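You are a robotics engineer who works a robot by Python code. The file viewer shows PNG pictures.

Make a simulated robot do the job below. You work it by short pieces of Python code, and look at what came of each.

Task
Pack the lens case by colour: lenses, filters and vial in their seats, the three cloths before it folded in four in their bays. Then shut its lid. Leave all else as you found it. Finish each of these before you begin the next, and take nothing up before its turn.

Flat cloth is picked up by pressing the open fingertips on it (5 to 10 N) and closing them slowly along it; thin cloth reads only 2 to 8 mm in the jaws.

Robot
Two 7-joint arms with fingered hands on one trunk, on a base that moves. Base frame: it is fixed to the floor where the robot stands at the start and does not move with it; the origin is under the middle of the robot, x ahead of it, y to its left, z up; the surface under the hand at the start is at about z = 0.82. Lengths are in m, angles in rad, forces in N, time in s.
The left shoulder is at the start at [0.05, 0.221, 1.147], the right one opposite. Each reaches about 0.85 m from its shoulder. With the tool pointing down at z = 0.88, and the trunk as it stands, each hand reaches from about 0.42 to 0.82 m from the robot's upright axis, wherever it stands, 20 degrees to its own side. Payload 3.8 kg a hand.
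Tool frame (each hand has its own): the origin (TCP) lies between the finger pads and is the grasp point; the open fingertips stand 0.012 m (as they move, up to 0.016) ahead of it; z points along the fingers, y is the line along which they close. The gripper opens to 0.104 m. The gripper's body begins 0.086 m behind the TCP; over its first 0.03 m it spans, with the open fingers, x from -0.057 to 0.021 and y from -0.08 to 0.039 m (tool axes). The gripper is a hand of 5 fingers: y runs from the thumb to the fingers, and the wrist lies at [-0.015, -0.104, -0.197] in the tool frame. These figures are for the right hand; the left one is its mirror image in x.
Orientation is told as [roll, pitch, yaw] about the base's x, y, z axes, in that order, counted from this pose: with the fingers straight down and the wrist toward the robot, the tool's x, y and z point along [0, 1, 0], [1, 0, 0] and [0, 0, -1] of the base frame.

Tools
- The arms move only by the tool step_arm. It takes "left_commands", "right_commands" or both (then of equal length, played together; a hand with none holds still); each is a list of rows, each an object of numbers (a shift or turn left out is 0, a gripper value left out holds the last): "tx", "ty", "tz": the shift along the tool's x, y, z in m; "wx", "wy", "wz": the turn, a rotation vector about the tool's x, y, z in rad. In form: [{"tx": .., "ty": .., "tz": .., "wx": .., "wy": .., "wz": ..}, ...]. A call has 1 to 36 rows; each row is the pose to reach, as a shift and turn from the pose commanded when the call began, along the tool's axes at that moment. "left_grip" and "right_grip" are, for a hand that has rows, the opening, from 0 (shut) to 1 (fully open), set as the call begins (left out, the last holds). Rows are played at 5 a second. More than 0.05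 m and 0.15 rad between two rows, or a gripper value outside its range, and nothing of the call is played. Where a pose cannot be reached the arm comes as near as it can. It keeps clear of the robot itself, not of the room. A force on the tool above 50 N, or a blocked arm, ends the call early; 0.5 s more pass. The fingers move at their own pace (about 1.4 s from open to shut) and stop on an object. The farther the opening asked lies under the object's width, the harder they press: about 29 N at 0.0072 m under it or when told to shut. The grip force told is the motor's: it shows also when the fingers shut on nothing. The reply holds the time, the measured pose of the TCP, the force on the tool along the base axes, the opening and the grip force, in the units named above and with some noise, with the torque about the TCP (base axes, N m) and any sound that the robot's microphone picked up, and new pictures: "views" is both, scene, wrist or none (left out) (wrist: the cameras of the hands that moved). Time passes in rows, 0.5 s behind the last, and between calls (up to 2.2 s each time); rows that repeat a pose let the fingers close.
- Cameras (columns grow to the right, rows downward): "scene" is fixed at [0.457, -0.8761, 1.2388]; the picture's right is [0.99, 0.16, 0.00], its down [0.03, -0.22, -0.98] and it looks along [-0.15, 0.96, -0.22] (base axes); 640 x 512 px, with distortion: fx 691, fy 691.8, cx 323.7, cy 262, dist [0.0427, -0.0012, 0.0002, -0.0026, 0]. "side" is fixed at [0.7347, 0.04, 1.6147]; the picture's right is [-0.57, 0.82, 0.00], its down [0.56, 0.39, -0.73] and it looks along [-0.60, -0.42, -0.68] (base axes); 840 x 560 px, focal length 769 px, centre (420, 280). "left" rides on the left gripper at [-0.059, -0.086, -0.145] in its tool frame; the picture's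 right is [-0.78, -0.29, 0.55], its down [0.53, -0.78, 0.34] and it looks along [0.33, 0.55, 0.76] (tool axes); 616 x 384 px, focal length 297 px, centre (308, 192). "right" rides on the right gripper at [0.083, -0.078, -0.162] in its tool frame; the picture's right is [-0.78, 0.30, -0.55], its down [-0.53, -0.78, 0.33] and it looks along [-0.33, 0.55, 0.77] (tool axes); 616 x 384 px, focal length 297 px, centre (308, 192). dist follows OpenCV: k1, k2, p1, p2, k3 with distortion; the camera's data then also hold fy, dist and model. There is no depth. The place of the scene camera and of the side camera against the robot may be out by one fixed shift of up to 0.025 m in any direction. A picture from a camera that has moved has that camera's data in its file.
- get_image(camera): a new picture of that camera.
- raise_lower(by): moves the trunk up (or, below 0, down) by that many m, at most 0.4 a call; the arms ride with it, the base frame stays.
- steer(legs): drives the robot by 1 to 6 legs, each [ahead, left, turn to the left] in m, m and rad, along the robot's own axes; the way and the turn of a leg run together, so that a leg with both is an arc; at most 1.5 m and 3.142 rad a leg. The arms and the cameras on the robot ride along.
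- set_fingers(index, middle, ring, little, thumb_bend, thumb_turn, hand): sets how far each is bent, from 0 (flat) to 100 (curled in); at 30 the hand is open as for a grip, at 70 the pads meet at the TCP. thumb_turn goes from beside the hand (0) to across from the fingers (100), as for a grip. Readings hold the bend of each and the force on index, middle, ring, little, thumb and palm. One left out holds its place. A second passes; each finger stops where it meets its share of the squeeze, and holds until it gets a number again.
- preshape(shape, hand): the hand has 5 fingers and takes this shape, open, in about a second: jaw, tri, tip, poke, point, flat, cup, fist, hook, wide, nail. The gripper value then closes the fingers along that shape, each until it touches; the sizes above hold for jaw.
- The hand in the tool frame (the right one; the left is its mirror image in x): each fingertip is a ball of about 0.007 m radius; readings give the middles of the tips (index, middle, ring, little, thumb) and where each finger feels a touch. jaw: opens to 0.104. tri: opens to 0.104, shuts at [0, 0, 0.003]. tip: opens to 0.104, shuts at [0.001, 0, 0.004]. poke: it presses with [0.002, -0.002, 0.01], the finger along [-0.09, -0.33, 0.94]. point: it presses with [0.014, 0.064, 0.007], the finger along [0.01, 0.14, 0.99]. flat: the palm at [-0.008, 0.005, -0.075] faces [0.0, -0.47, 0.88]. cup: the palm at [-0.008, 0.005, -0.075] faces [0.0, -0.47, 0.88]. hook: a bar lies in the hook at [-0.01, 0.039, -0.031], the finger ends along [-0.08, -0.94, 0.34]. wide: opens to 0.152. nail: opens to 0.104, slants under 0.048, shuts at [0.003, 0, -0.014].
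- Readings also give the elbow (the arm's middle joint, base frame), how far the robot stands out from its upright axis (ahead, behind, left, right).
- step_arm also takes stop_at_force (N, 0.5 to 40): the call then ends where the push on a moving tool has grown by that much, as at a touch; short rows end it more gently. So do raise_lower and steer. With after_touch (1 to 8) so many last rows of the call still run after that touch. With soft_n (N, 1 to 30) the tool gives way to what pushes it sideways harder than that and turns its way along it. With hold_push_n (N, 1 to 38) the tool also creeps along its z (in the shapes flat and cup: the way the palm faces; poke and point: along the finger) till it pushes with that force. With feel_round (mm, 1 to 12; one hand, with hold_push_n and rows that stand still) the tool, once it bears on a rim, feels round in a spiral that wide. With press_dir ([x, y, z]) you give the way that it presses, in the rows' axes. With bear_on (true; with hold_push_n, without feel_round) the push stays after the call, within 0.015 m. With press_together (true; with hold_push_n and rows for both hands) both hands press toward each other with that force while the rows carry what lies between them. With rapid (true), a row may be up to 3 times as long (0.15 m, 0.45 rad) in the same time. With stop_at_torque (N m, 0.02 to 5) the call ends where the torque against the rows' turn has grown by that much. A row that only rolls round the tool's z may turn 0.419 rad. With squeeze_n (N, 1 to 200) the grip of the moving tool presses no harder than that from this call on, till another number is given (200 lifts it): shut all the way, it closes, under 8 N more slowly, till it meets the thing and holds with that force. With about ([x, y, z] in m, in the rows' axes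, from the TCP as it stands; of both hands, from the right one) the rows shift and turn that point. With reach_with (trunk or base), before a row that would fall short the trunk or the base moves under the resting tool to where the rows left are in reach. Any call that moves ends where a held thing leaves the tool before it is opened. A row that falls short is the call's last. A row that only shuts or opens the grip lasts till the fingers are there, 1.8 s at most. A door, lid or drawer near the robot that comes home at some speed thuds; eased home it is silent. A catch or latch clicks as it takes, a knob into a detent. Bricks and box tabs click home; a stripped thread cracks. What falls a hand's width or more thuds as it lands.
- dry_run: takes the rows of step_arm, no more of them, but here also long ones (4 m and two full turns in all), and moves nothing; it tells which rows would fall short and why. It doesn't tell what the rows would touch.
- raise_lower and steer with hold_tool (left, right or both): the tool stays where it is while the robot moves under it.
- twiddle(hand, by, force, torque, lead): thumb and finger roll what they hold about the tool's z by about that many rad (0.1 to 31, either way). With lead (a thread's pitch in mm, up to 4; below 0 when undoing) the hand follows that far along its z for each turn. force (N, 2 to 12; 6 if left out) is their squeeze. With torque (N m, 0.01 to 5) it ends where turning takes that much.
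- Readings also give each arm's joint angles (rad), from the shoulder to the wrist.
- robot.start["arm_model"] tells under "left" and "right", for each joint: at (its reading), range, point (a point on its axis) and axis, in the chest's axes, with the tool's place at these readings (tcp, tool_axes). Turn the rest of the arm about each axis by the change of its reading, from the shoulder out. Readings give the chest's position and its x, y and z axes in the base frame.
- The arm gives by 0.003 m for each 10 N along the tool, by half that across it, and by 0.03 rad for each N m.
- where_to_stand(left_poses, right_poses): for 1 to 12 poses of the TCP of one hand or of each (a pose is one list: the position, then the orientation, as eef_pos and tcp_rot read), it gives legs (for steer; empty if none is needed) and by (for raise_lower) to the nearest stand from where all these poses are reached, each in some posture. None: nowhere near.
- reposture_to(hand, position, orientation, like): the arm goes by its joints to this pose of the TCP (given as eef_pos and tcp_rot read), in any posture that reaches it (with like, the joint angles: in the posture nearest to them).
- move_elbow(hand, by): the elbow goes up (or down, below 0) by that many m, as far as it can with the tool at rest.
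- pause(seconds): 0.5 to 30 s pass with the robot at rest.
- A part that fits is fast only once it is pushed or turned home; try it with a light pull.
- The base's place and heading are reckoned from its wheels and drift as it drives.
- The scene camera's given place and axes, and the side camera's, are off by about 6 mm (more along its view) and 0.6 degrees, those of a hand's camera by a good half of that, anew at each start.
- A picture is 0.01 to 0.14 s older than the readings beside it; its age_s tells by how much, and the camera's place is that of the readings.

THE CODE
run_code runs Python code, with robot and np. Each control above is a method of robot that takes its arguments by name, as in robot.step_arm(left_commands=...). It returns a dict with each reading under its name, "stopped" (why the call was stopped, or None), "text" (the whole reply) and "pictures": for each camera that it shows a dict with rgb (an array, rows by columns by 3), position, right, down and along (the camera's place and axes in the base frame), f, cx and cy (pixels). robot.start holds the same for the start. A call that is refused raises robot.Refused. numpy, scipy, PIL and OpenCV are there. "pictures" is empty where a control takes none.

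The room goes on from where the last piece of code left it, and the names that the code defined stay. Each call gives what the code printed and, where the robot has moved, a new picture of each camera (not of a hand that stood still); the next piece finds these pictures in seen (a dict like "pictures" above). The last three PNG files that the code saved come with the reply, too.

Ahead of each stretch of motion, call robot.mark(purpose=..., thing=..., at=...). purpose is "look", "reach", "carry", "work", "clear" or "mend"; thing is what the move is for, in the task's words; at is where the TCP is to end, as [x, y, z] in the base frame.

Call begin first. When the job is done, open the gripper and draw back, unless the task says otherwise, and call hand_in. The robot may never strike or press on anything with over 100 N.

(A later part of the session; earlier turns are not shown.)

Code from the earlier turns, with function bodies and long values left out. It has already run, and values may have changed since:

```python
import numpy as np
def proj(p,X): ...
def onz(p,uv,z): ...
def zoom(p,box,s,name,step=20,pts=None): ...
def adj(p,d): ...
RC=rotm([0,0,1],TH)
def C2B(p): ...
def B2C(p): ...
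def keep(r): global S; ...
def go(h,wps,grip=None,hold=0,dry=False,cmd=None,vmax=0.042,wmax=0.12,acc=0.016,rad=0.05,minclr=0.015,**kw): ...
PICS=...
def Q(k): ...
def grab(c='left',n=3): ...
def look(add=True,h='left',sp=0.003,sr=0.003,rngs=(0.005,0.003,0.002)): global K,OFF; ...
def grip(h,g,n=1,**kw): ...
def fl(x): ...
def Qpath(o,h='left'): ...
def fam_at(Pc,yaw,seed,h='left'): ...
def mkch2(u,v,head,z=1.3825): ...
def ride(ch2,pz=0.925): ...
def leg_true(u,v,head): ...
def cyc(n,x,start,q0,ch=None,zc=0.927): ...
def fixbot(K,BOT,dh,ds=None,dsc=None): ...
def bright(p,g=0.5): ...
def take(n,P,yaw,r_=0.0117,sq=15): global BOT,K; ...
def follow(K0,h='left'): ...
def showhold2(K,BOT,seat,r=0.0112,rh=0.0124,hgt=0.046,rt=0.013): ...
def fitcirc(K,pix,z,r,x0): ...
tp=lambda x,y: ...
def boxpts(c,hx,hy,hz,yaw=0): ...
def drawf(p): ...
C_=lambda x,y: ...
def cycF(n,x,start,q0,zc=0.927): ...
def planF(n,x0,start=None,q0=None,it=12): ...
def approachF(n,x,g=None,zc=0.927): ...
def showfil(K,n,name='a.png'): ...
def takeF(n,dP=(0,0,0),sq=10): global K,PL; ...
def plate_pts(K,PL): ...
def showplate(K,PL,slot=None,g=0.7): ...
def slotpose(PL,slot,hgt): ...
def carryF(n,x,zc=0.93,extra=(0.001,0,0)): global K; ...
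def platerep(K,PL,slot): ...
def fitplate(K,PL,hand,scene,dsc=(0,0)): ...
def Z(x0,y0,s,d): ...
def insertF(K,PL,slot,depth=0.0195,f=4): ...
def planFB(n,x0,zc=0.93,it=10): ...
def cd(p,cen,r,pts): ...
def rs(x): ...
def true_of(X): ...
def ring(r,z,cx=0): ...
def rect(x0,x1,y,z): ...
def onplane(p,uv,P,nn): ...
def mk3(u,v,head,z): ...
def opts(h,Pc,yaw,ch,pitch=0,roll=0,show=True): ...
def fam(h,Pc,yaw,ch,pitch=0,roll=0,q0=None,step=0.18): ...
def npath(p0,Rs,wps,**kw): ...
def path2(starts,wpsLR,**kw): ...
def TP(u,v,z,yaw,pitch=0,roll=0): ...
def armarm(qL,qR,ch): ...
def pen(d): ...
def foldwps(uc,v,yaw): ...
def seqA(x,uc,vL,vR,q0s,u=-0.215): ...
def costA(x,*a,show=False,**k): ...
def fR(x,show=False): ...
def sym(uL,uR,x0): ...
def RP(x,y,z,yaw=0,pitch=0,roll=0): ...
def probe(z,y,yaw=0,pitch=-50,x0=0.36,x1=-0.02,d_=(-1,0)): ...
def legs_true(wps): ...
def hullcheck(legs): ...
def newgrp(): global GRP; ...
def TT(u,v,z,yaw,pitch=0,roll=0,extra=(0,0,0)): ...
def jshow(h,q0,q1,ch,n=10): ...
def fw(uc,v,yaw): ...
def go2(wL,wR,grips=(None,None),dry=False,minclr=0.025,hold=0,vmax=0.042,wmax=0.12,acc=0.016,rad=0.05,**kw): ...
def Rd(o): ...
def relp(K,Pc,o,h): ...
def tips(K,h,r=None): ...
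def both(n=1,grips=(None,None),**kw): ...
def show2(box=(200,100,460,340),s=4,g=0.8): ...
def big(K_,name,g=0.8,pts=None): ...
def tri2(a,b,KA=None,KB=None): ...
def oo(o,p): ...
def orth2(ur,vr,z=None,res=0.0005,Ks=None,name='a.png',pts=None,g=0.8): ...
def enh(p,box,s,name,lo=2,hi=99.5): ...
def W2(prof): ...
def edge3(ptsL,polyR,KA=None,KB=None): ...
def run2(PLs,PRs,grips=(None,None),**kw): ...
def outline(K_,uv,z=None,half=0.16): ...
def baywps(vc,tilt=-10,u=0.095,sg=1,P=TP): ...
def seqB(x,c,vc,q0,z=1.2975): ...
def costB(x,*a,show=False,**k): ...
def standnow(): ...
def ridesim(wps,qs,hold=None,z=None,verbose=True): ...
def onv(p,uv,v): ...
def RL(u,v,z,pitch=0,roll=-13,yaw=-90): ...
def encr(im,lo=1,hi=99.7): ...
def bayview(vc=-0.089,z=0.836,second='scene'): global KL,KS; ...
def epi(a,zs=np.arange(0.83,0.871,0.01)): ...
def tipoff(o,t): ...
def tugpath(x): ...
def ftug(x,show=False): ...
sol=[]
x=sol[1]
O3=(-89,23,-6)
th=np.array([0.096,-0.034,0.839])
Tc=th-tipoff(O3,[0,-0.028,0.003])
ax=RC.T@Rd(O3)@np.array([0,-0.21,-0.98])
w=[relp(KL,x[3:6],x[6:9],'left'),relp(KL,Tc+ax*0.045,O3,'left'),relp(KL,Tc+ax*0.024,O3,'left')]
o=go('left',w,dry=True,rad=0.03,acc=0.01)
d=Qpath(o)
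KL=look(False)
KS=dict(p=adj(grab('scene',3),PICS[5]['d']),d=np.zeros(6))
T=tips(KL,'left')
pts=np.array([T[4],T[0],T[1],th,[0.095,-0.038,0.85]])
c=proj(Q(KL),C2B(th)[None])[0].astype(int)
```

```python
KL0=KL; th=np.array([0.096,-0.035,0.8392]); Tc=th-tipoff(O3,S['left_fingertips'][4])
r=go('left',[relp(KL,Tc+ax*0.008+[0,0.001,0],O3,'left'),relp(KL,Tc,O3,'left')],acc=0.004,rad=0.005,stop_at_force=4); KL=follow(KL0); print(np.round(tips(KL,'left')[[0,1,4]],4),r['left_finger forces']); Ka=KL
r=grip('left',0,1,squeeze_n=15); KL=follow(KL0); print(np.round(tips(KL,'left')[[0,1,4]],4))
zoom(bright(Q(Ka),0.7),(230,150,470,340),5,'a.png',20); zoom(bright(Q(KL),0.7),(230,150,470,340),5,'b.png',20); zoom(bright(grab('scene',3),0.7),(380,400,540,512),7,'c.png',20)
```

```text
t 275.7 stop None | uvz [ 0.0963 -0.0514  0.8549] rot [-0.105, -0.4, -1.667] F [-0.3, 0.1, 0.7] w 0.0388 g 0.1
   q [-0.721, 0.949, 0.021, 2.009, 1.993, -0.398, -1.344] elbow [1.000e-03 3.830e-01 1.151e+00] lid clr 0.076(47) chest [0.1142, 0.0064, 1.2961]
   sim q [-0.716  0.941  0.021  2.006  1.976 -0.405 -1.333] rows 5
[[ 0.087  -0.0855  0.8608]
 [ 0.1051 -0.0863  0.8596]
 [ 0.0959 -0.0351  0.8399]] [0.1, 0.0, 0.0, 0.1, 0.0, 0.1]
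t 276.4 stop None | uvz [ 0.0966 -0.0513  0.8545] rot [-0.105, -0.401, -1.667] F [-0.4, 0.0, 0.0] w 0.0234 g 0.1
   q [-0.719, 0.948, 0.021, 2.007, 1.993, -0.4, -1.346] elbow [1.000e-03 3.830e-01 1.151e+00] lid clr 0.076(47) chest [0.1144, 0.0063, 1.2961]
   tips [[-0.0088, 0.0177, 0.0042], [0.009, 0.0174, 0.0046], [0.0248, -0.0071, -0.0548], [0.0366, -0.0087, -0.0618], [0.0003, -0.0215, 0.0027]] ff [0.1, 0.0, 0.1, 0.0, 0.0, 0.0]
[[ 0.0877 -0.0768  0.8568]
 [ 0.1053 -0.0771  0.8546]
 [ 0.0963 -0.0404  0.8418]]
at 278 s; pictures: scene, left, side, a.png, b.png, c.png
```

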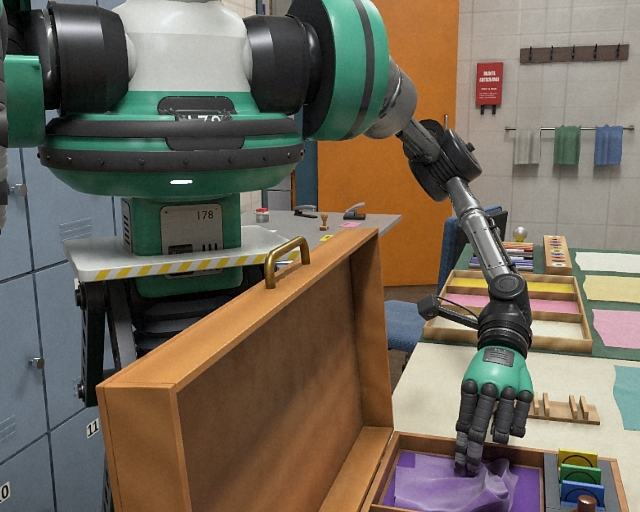

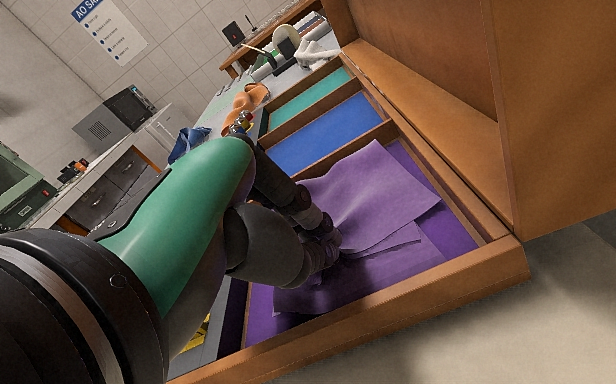

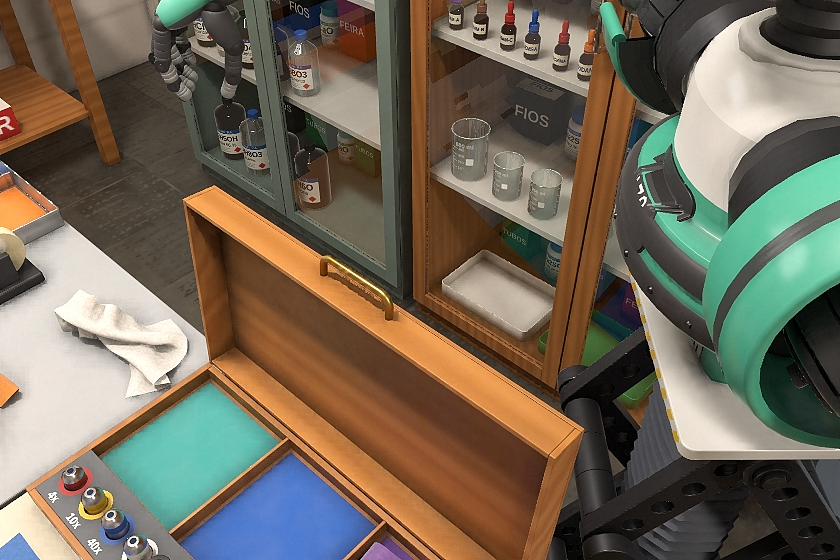

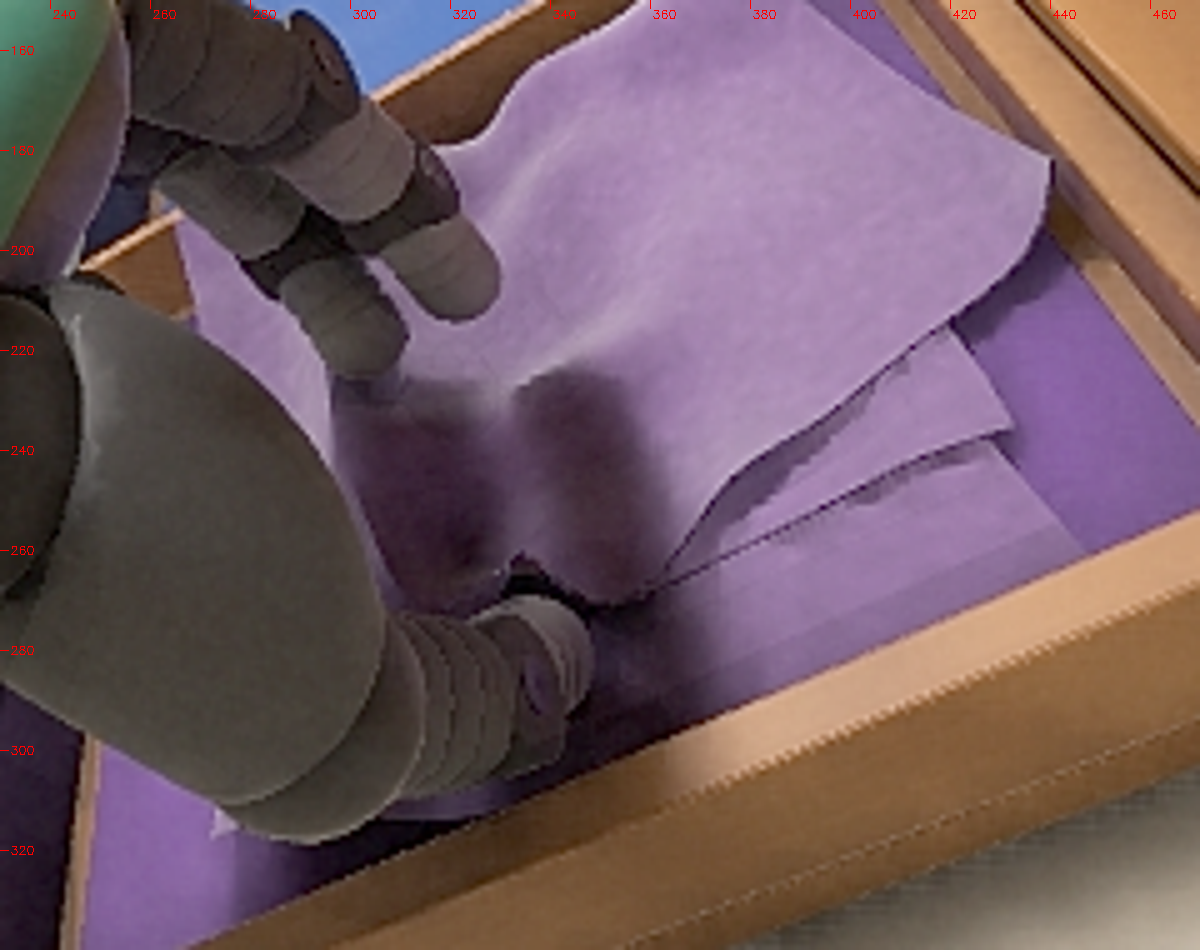

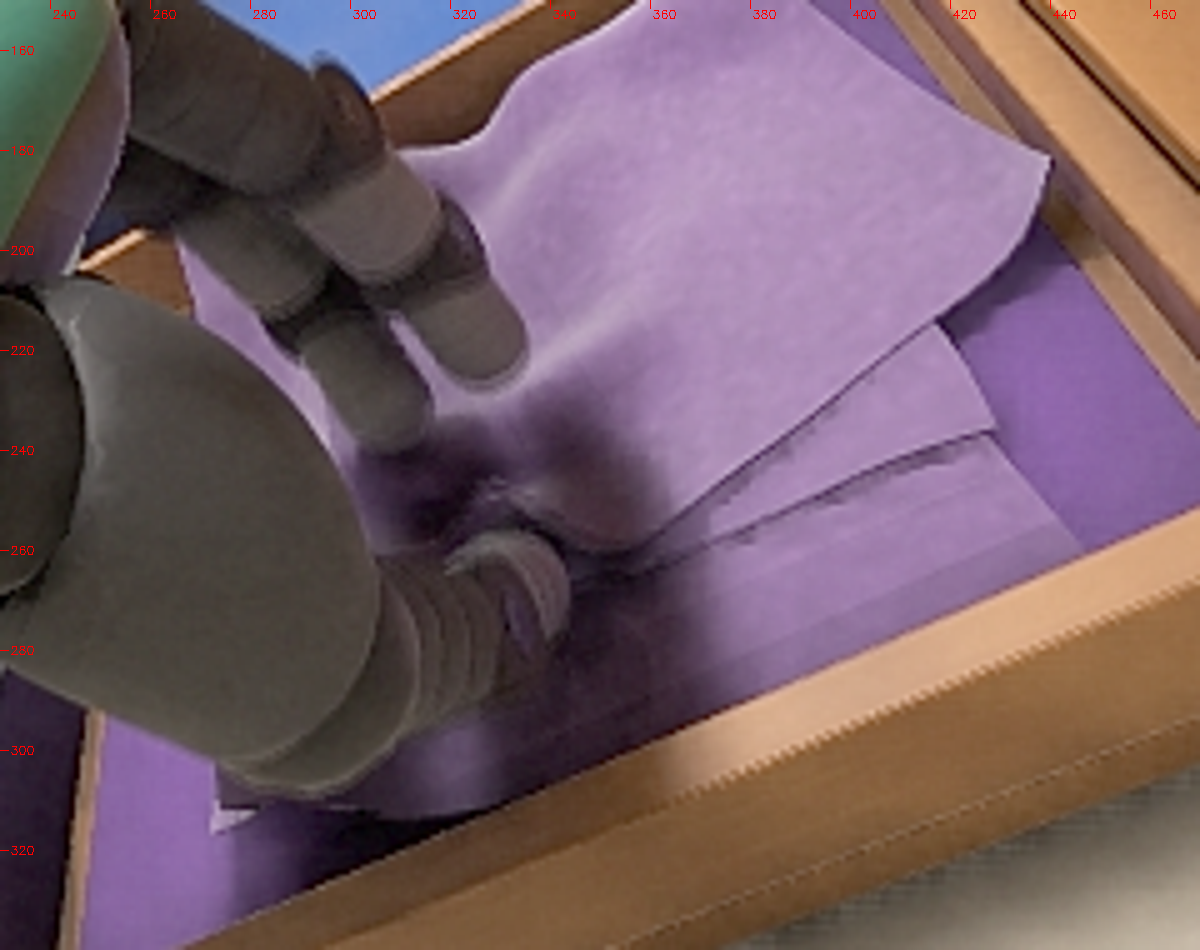

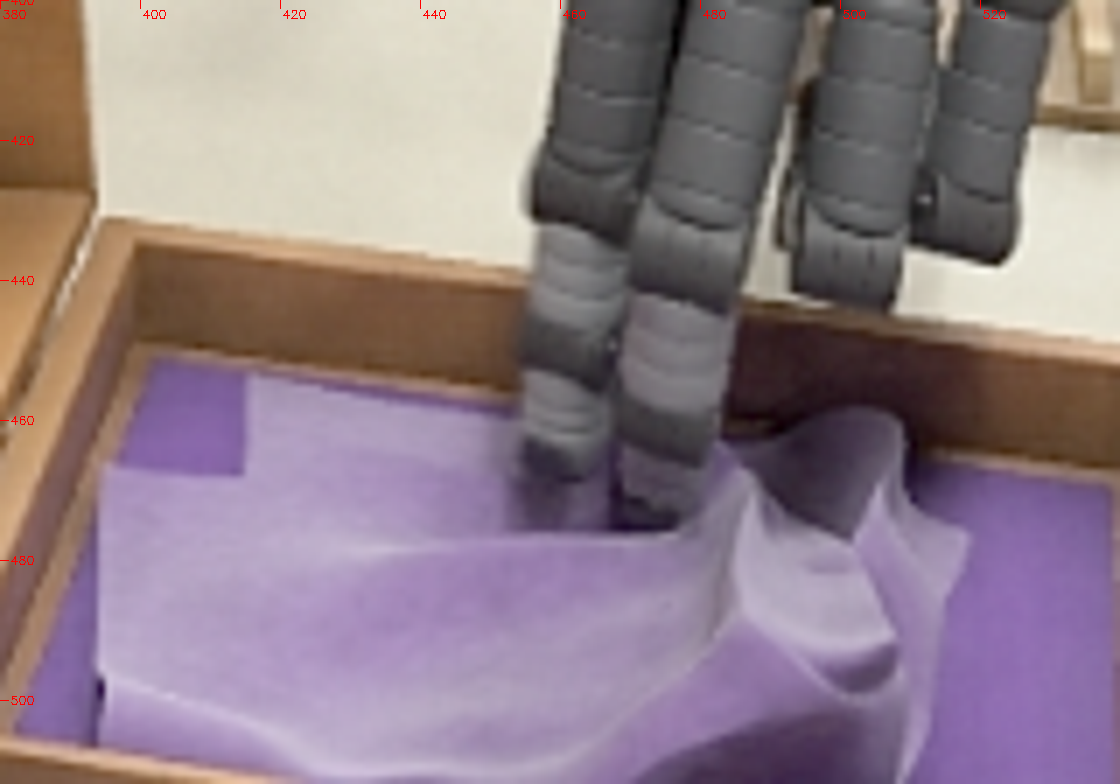

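```python
import inspect
print(S['left_gripper_width'] if 'left_gripper_width' in S else [k for k in S.keys()])
K1=follow(KL0); big(K1,'a.png')
Ks=grab('scene',3); print(Ks.keys())
KS=dict(p=adj(Ks,PICS[5]['d']),d=np.zeros(6))
U=proj(Q(KS),C2B(np.array([[u,v,z_] for u in(-0.02,0.22) for v in(-0.19,0.03) for z_ in (0.82,0.92)]))); a=np.maximum(U.min(0),0).astype(int); b=U.max(0).astype(int)
zoom(bright(Q(KS),0.7),(a[0],a[1],b[0],b[1]),6,'b.png',20)
print(ax, O3)
```

```text
['stopped', 'text', 't', 'left_eef_pos', 'left_tcp_rot', 'left_contact_force', 'left_mean force', 'left_ft_torque', 'left_width', 'left_gripper_force', 'left_shape', 'left_bend', 'left_finger forces', 'left_fingertips', 'left_joint angles', 'left_elbow', 'right_eef_pos', 'right_tcp_rot', 'right_contact_force', 'right_mean force', 'right_ft_torque', 'right_width', 'right_gripper_force', 'right_shape', 'right_bend', 'right_finger forces', 'right_fingertips', 'right_joint angles', 'right_elbow', "left joints allow a turn about the tool's z of", 'trunk travel left (down, up)', 'robot x, y, heading', 'stands out', 'chest position', 'chest axes', 'stops so far', 'pictures']
dict_keys(['position', 'right', 'down', 'along', 'f', 'cx', 'cy', 'fy', 'dist', 'model', 'age_s', 'rgb'])
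[0.09240243 0.57582521 0.81509945] (-89, 23, -6)
at 278 s; pictures: a.png, b.png
```

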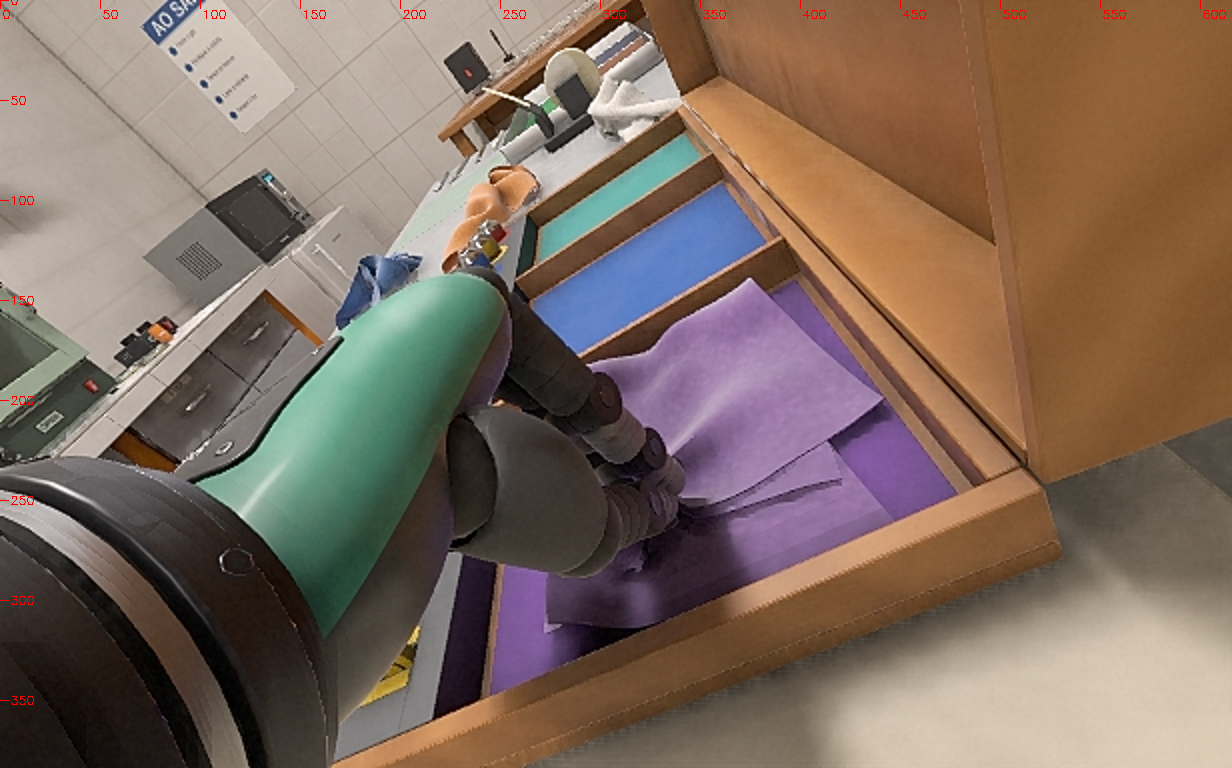

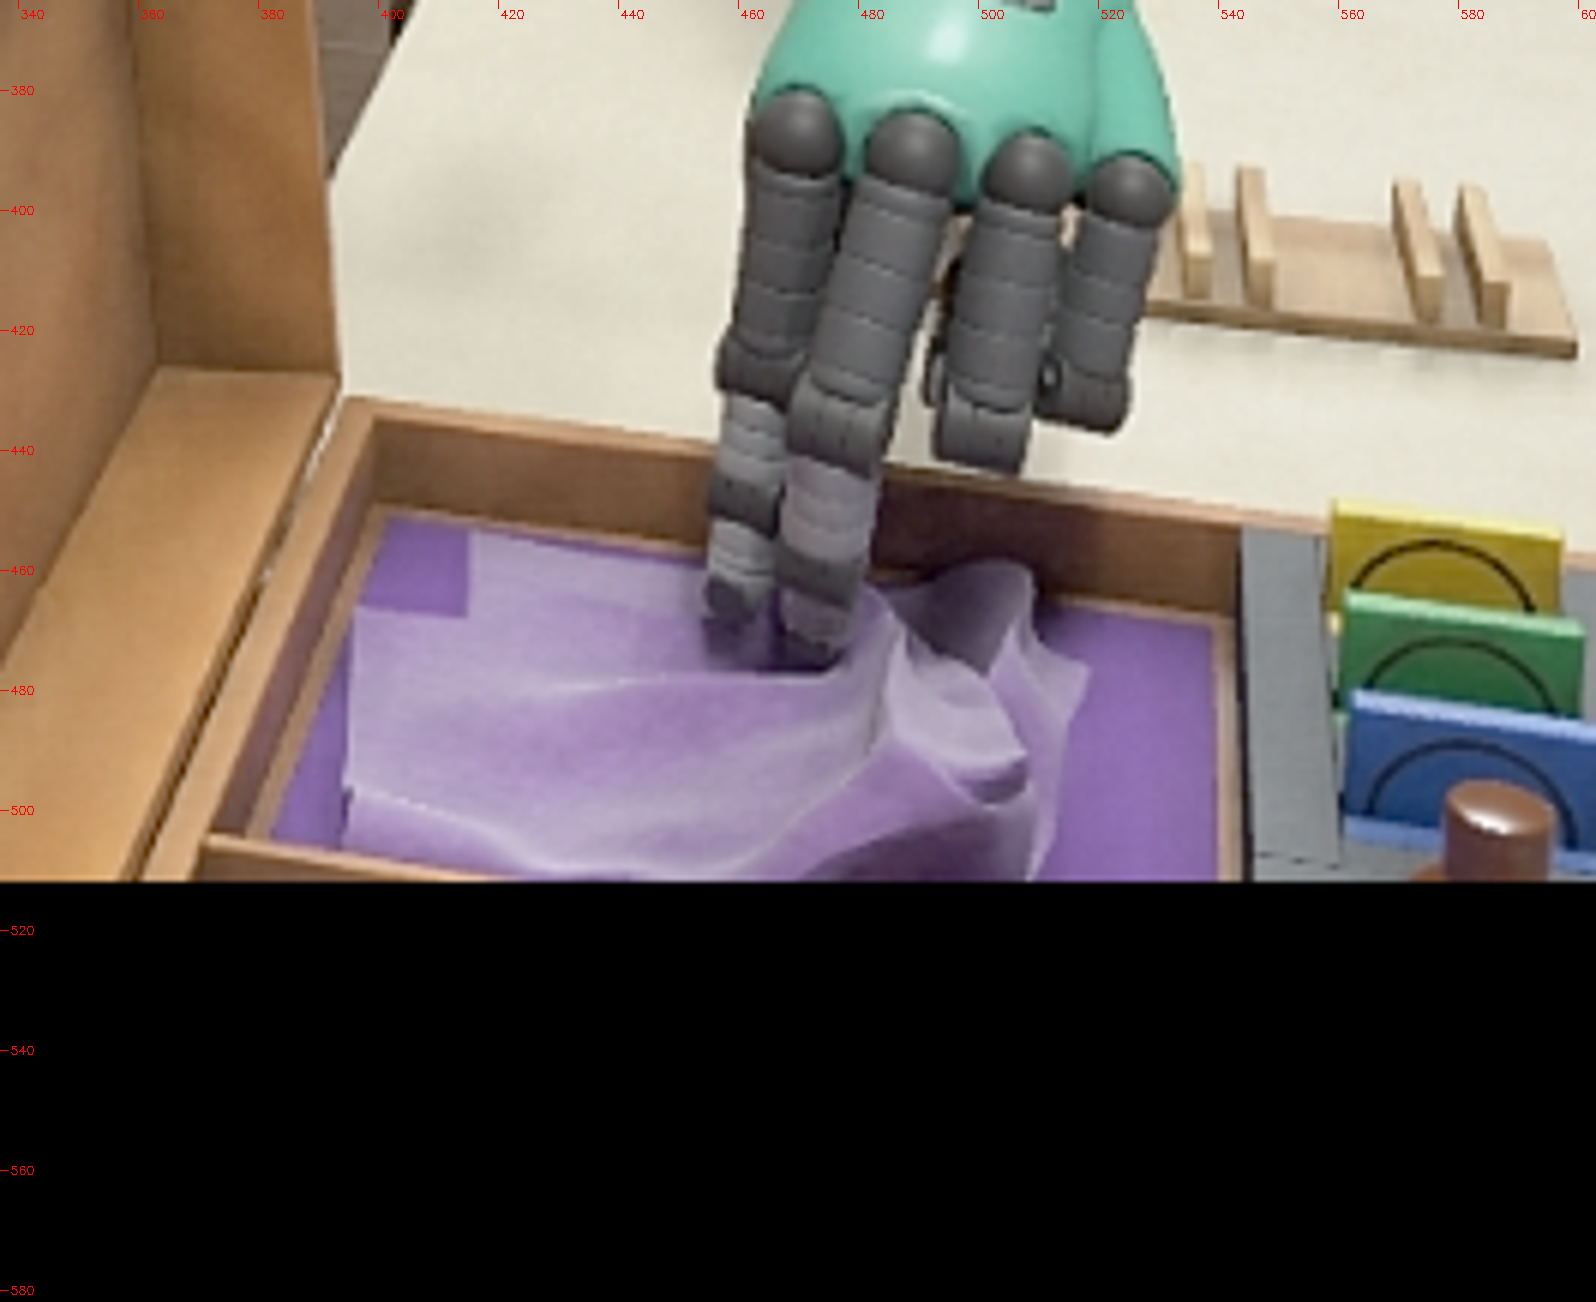

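```python
zoom(bright(Q(K1),0.6),(260,190,440,320),7,'a.png',20)
zoom(bright(Q(KS),0.7),(435,435,525,512),12,'b.png',10)
print(S['left_width'],S['left_fingertips'],S['left_finger forces'])
print(B2C(K1['tool'][0]))
```

```text
0.0234 [[-0.0088, 0.0177, 0.0042], [0.009, 0.0174, 0.0046], [0.0248, -0.0071, -0.0548], [0.0366, -0.0087, -0.0618], [0.0003, -0.0215, 0.0027]] [0.1, 0.0, 0.1, 0.0, 0.0, 0.0]
[ 0.09657367 -0.05908547  0.85279033]
at 278 s; pictures: a.png, b.png
```

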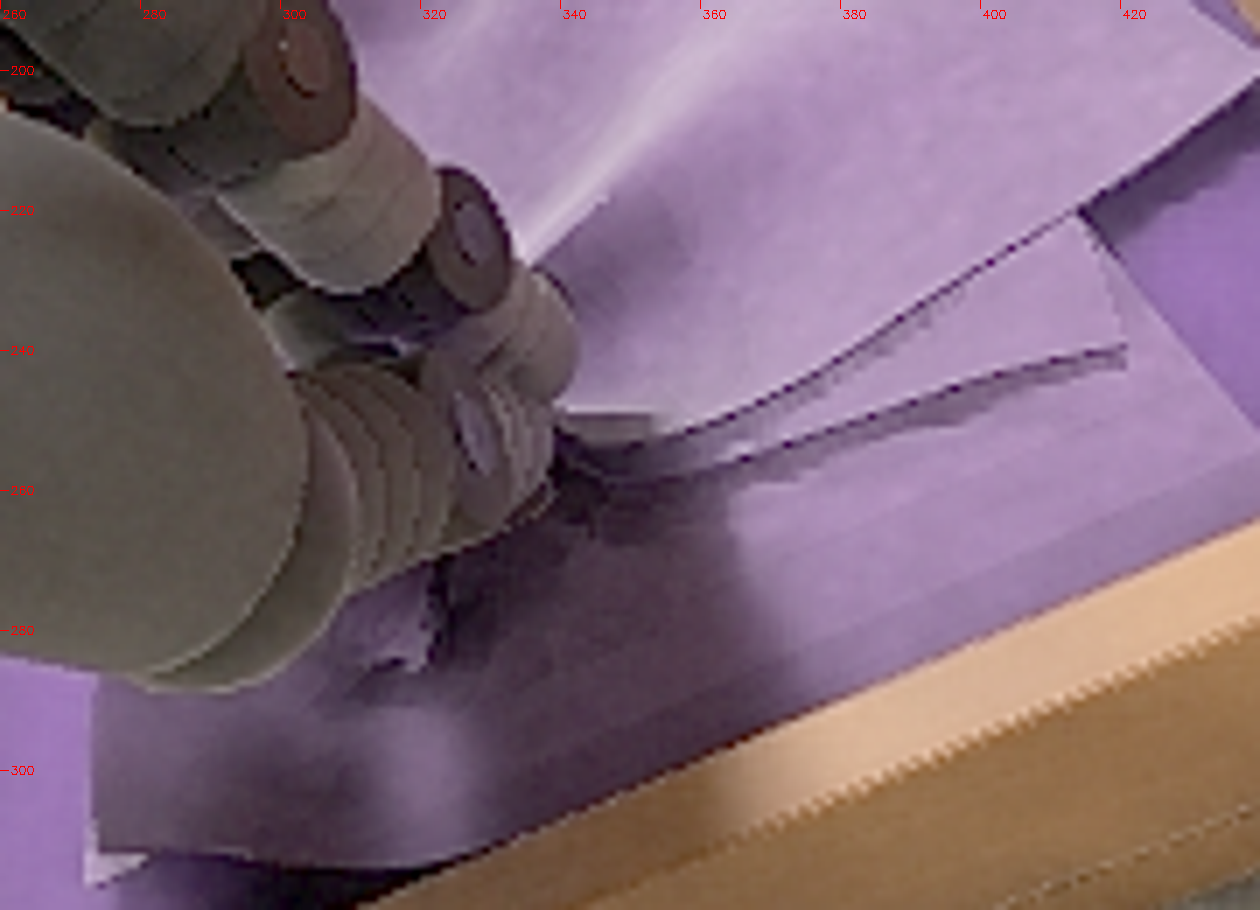

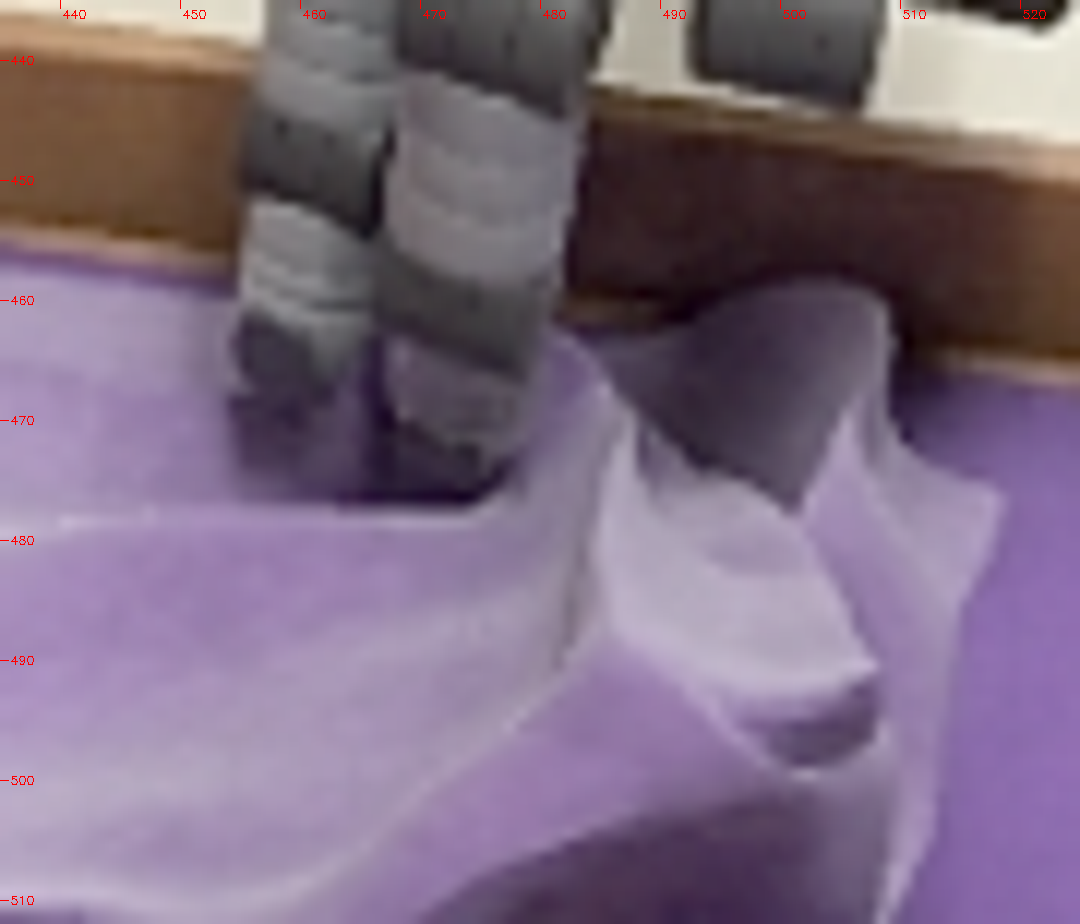

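```python
Pn=np.array([0.0966,-0.059,0.853])
P4=Pn+[0.026,0.019,0.008]; O4=(-94,23,-6)
w=[relp(KL0,P4,O4,'left')]
o=go('left',w,dry=True,vmax=0.012,acc=0.008)
```

```text
sim: n 4 min clr 0.085 (sph 47) row 0 max err 0.0000 q end [-0.71  0.95  0.12  1.93  2.08 -0.6  -1.44] elbow end [0.004 0.382 1.151]
every row is in reach
at 278 s; pictures: scene, side
```

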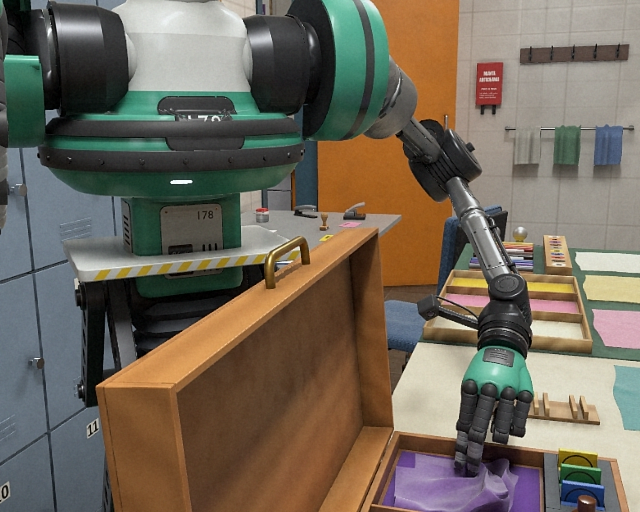

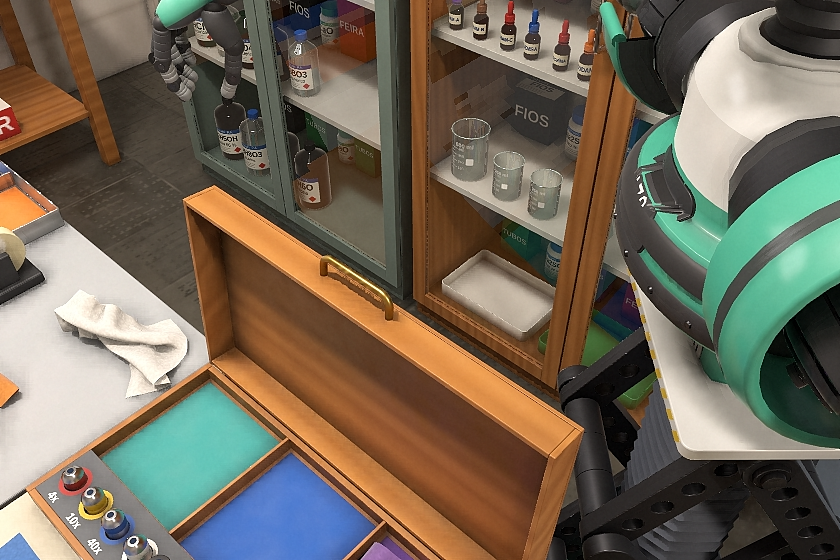

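```python
robot.mark(purpose='mend',thing='purple cloth',at=[float(x) for x in w[-1][0]])
r=go('left',w,vmax=0.012,acc=0.008,hold=1)
print(S['left_width'],S['left_finger forces'])
K1=follow(KL0); big(K1,'a.png')
def sczoom(name='b.png',box=(370,420,560,512),k=7):
    global KS
    KS=dict(p=adj(grab('scene',3),PICS[5]['d']),d=np.zeros(6)); zoom(bright(Q(KS),0.7),box,k,name,20)
sczoom()
```

```text
t 279.5 stop None | uvz [ 0.1235 -0.036   0.8628] rot [-0.103, -0.401, -1.751] F [-0.4, 0.1, -0.2] w 0.0 g 15.1
   q [-0.691, 0.944, 0.11, 1.927, 2.065, -0.592, -1.424] elbow [0.005 0.38  1.149] lid clr 0.112(47) chest [0.1144, 0.0063, 1.2961]
   sim q [-0.709  0.949  0.121  1.928  2.08  -0.598 -1.437] rows 5
0.0 [0.1, 0.1, 0.0, 0.0, 0.1, 0.0]
at 281 s; pictures: scene, left, side, a.png, b.png
```

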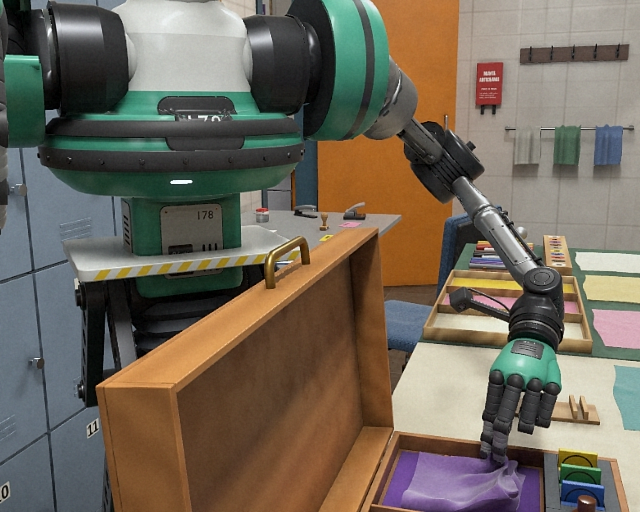

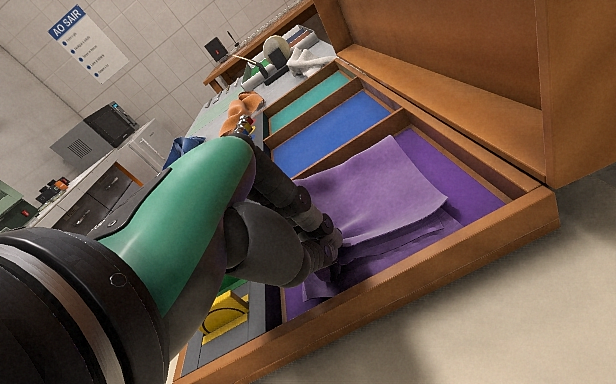

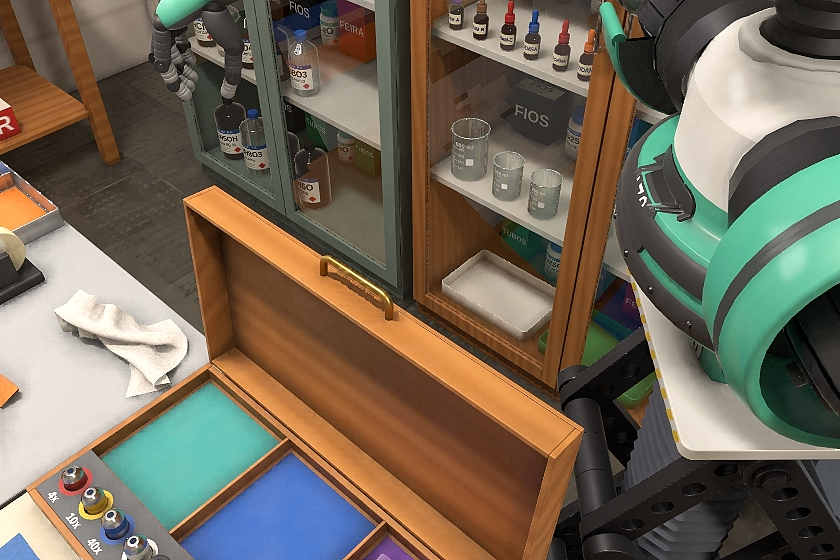

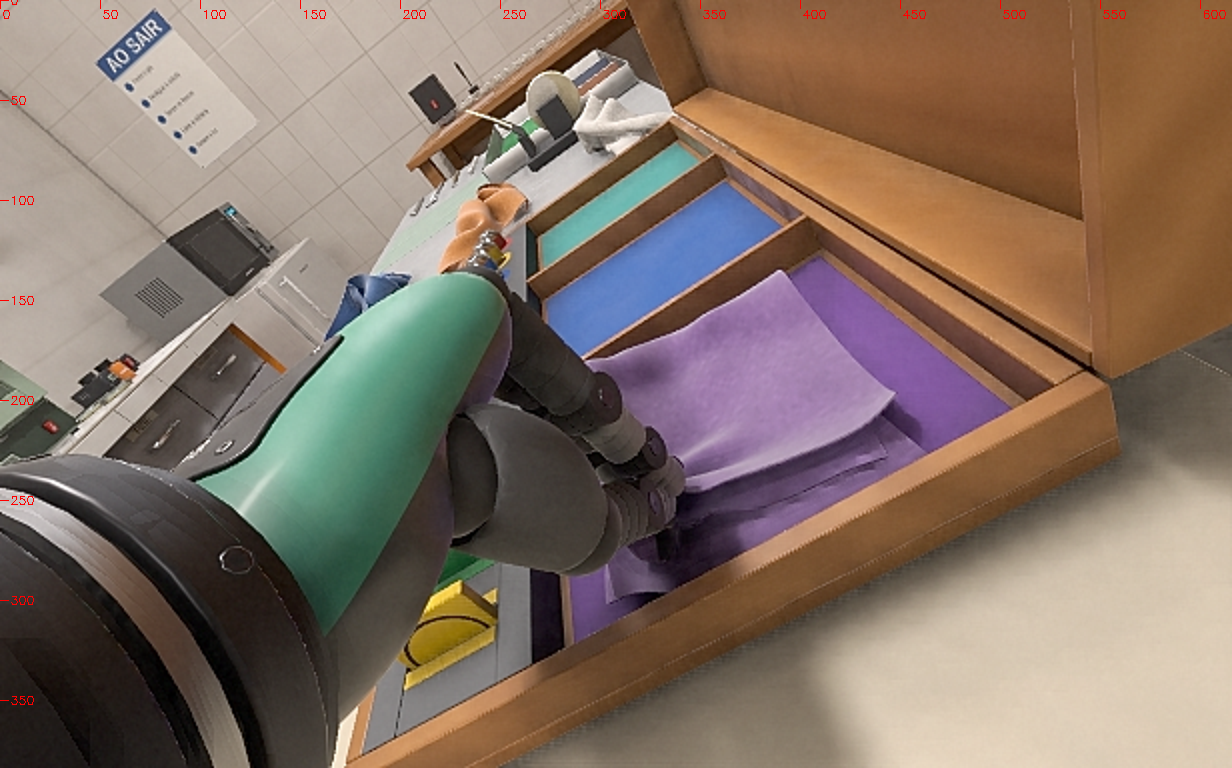

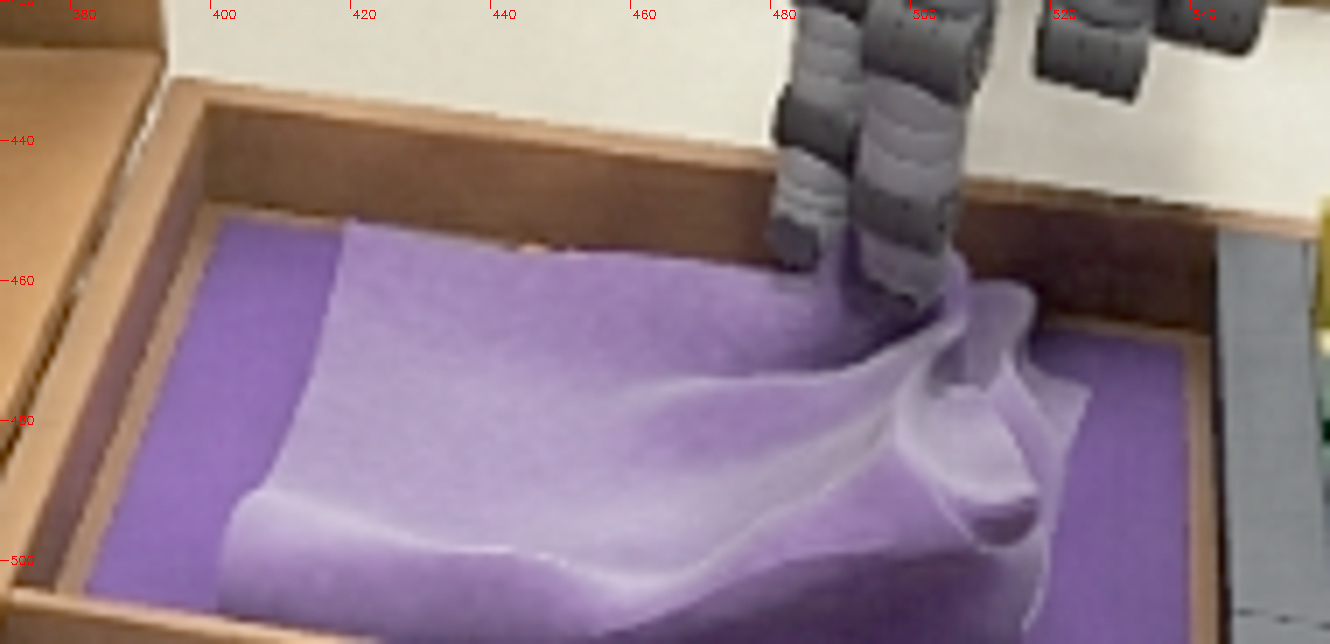

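```python
zoom(bright(Q(K1),0.55),(290,120,480,310),6,'a.png',20)
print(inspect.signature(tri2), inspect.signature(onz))
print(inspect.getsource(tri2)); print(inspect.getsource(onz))
```

```text
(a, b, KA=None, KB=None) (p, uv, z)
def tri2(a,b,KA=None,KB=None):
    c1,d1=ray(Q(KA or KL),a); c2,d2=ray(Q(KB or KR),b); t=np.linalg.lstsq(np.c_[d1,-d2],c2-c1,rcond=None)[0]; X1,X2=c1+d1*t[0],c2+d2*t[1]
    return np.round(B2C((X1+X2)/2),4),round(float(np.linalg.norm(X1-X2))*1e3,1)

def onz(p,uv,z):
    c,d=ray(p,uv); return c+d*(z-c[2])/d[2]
at 281 s; pictures: a.png
```

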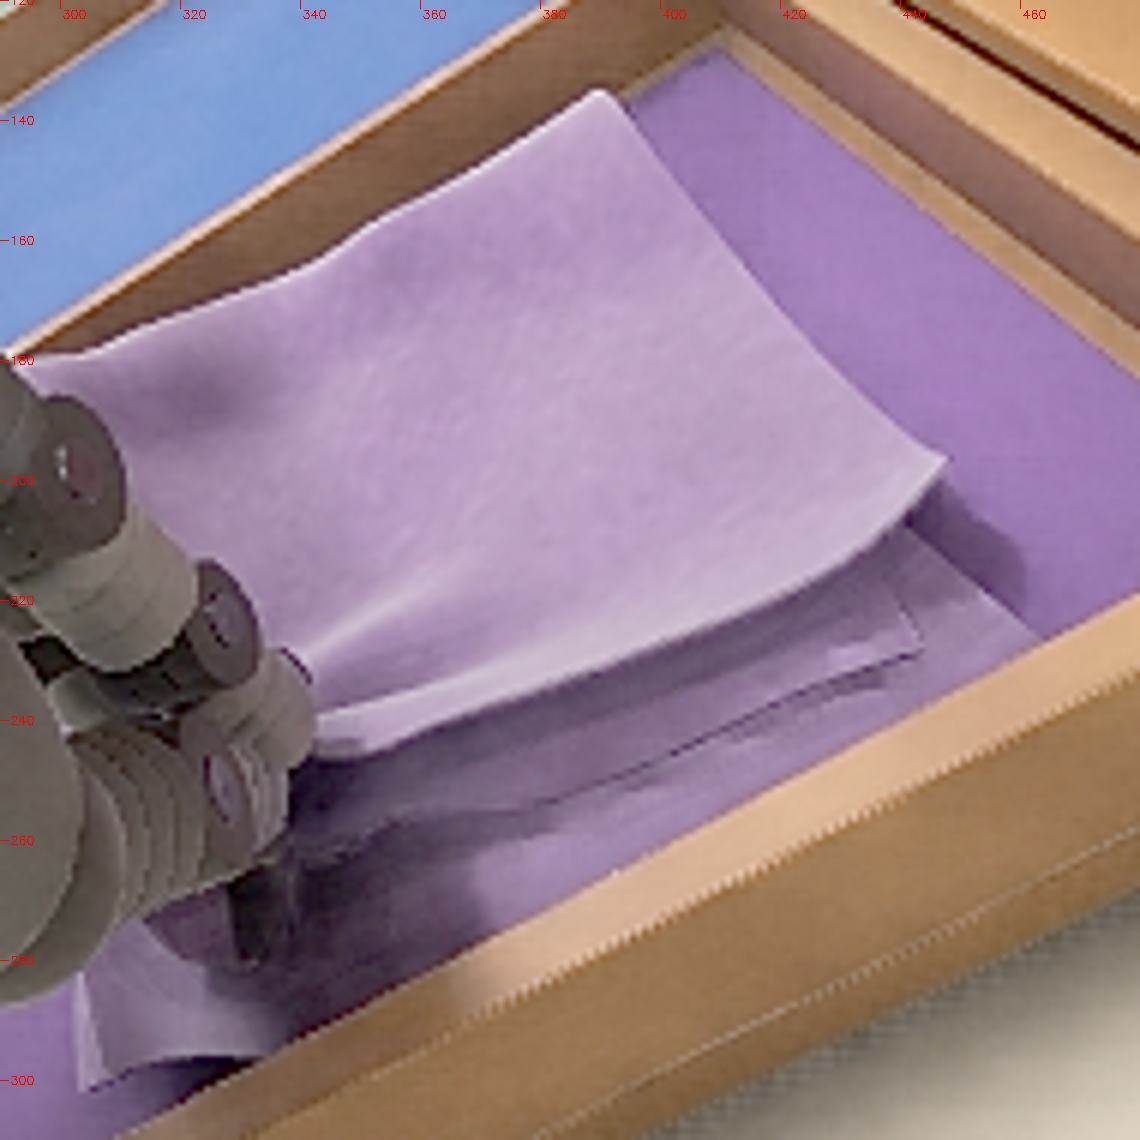

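```python
print('top',tri2((447.7,196.3),(419.5,451.3),K1,KS))
print('fold near',tri2((390,135),(407,490),K1,KS))
for z in (0.832,0.835,0.838): print(z,B2C(onz(Q(K1),(443,228.7),z)).round(4), B2C(onz(Q(K1),(304,302),z)).round(4))
print(B2C(K1['tool'][0]))
```

```text
top (array([ 0.0372, -0.0387,  0.8444]), 0.3)
fold near (array([ 0.038 , -0.1341,  0.8491]), 2.0)
0.832 [ 0.0503 -0.0288  0.832 ] [ 0.155 -0.03   0.832]
0.835 [ 0.0507 -0.0262  0.835 ] [ 0.1534 -0.0274  0.835 ]
0.838 [ 0.0511 -0.0235  0.838 ] [ 0.1518 -0.0247  0.838 ]
[ 0.12345066 -0.04408454  0.86071625]
at 281 s; pictures: none, as the robot has not moved
```

```python
P5=np.array([0.1215,-0.039,0.857]); 
w=[relp(K1,P5,O4,'left')]
robot.mark(purpose='mend',thing='purple cloth',at=[float(x) for x in w[-1][0]])
r=go('left',w,vmax=0.012,acc=0.008)
w2=[relp(K1,P5+np.array([0.004,0.03,0.03]),O4,'left'),relp(K1,P5+np.array([0.02,0.045,0.085]),(-98,15,-8),'left')]
robot.mark(purpose='clear',thing='purple cloth',at=[float(x) for x in w2[-1][0]])
grip('left',0.2,2)
o=go('left',w2,dry=True,vmax=0.025,acc=0.008)
```

```text
t 281.8 stop None | uvz [ 0.1218 -0.031   0.8593] rot [-0.103, -0.4, -1.749] F [-0.4, 0.0, 0.0] w 0.0 g 15.0
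   q [-0.707, 0.93, 0.12, 1.923, 2.068, -0.602, -1.442] elbow [-0.     0.382  1.148] lid clr 0.111(43) chest [0.1144, 0.0063, 1.2961]
   sim q [-0.702  0.935  0.116  1.919  2.07  -0.605 -1.441] rows 2
t 283.0 stop None | uvz [ 0.1219 -0.031   0.8591] rot [-0.103, -0.4, -1.749] F [-0.4, -0.1, 0.0] w 0.022 g 0.2
   q [-0.705, 0.93, 0.119, 1.922, 2.068, -0.602, -1.443] elbow [-0.     0.382  1.148] lid clr 0.111(43) chest [0.1144, 0.0063, 1.2961]
   tips [[-0.0088, 0.0183, 0.0043], [0.0089, 0.0184, 0.0043], [0.0245, -0.0052, -0.0571], [0.0367, -0.0078, -0.0635], [0.0004, -0.019, 0.0036]] ff [0.0, 0.0, 0.0, 0.0, 0.0, 0.1]
sim: n 7 min clr 0.112 (sph 43) row 0 max err 0.0000 q end [-1.08  1.08  0.64  2.09  2.06 -0.79 -1.18] elbow end [0.018 0.406 1.219]
every row is in reach
at 283 s; pictures: scene, left, side
```

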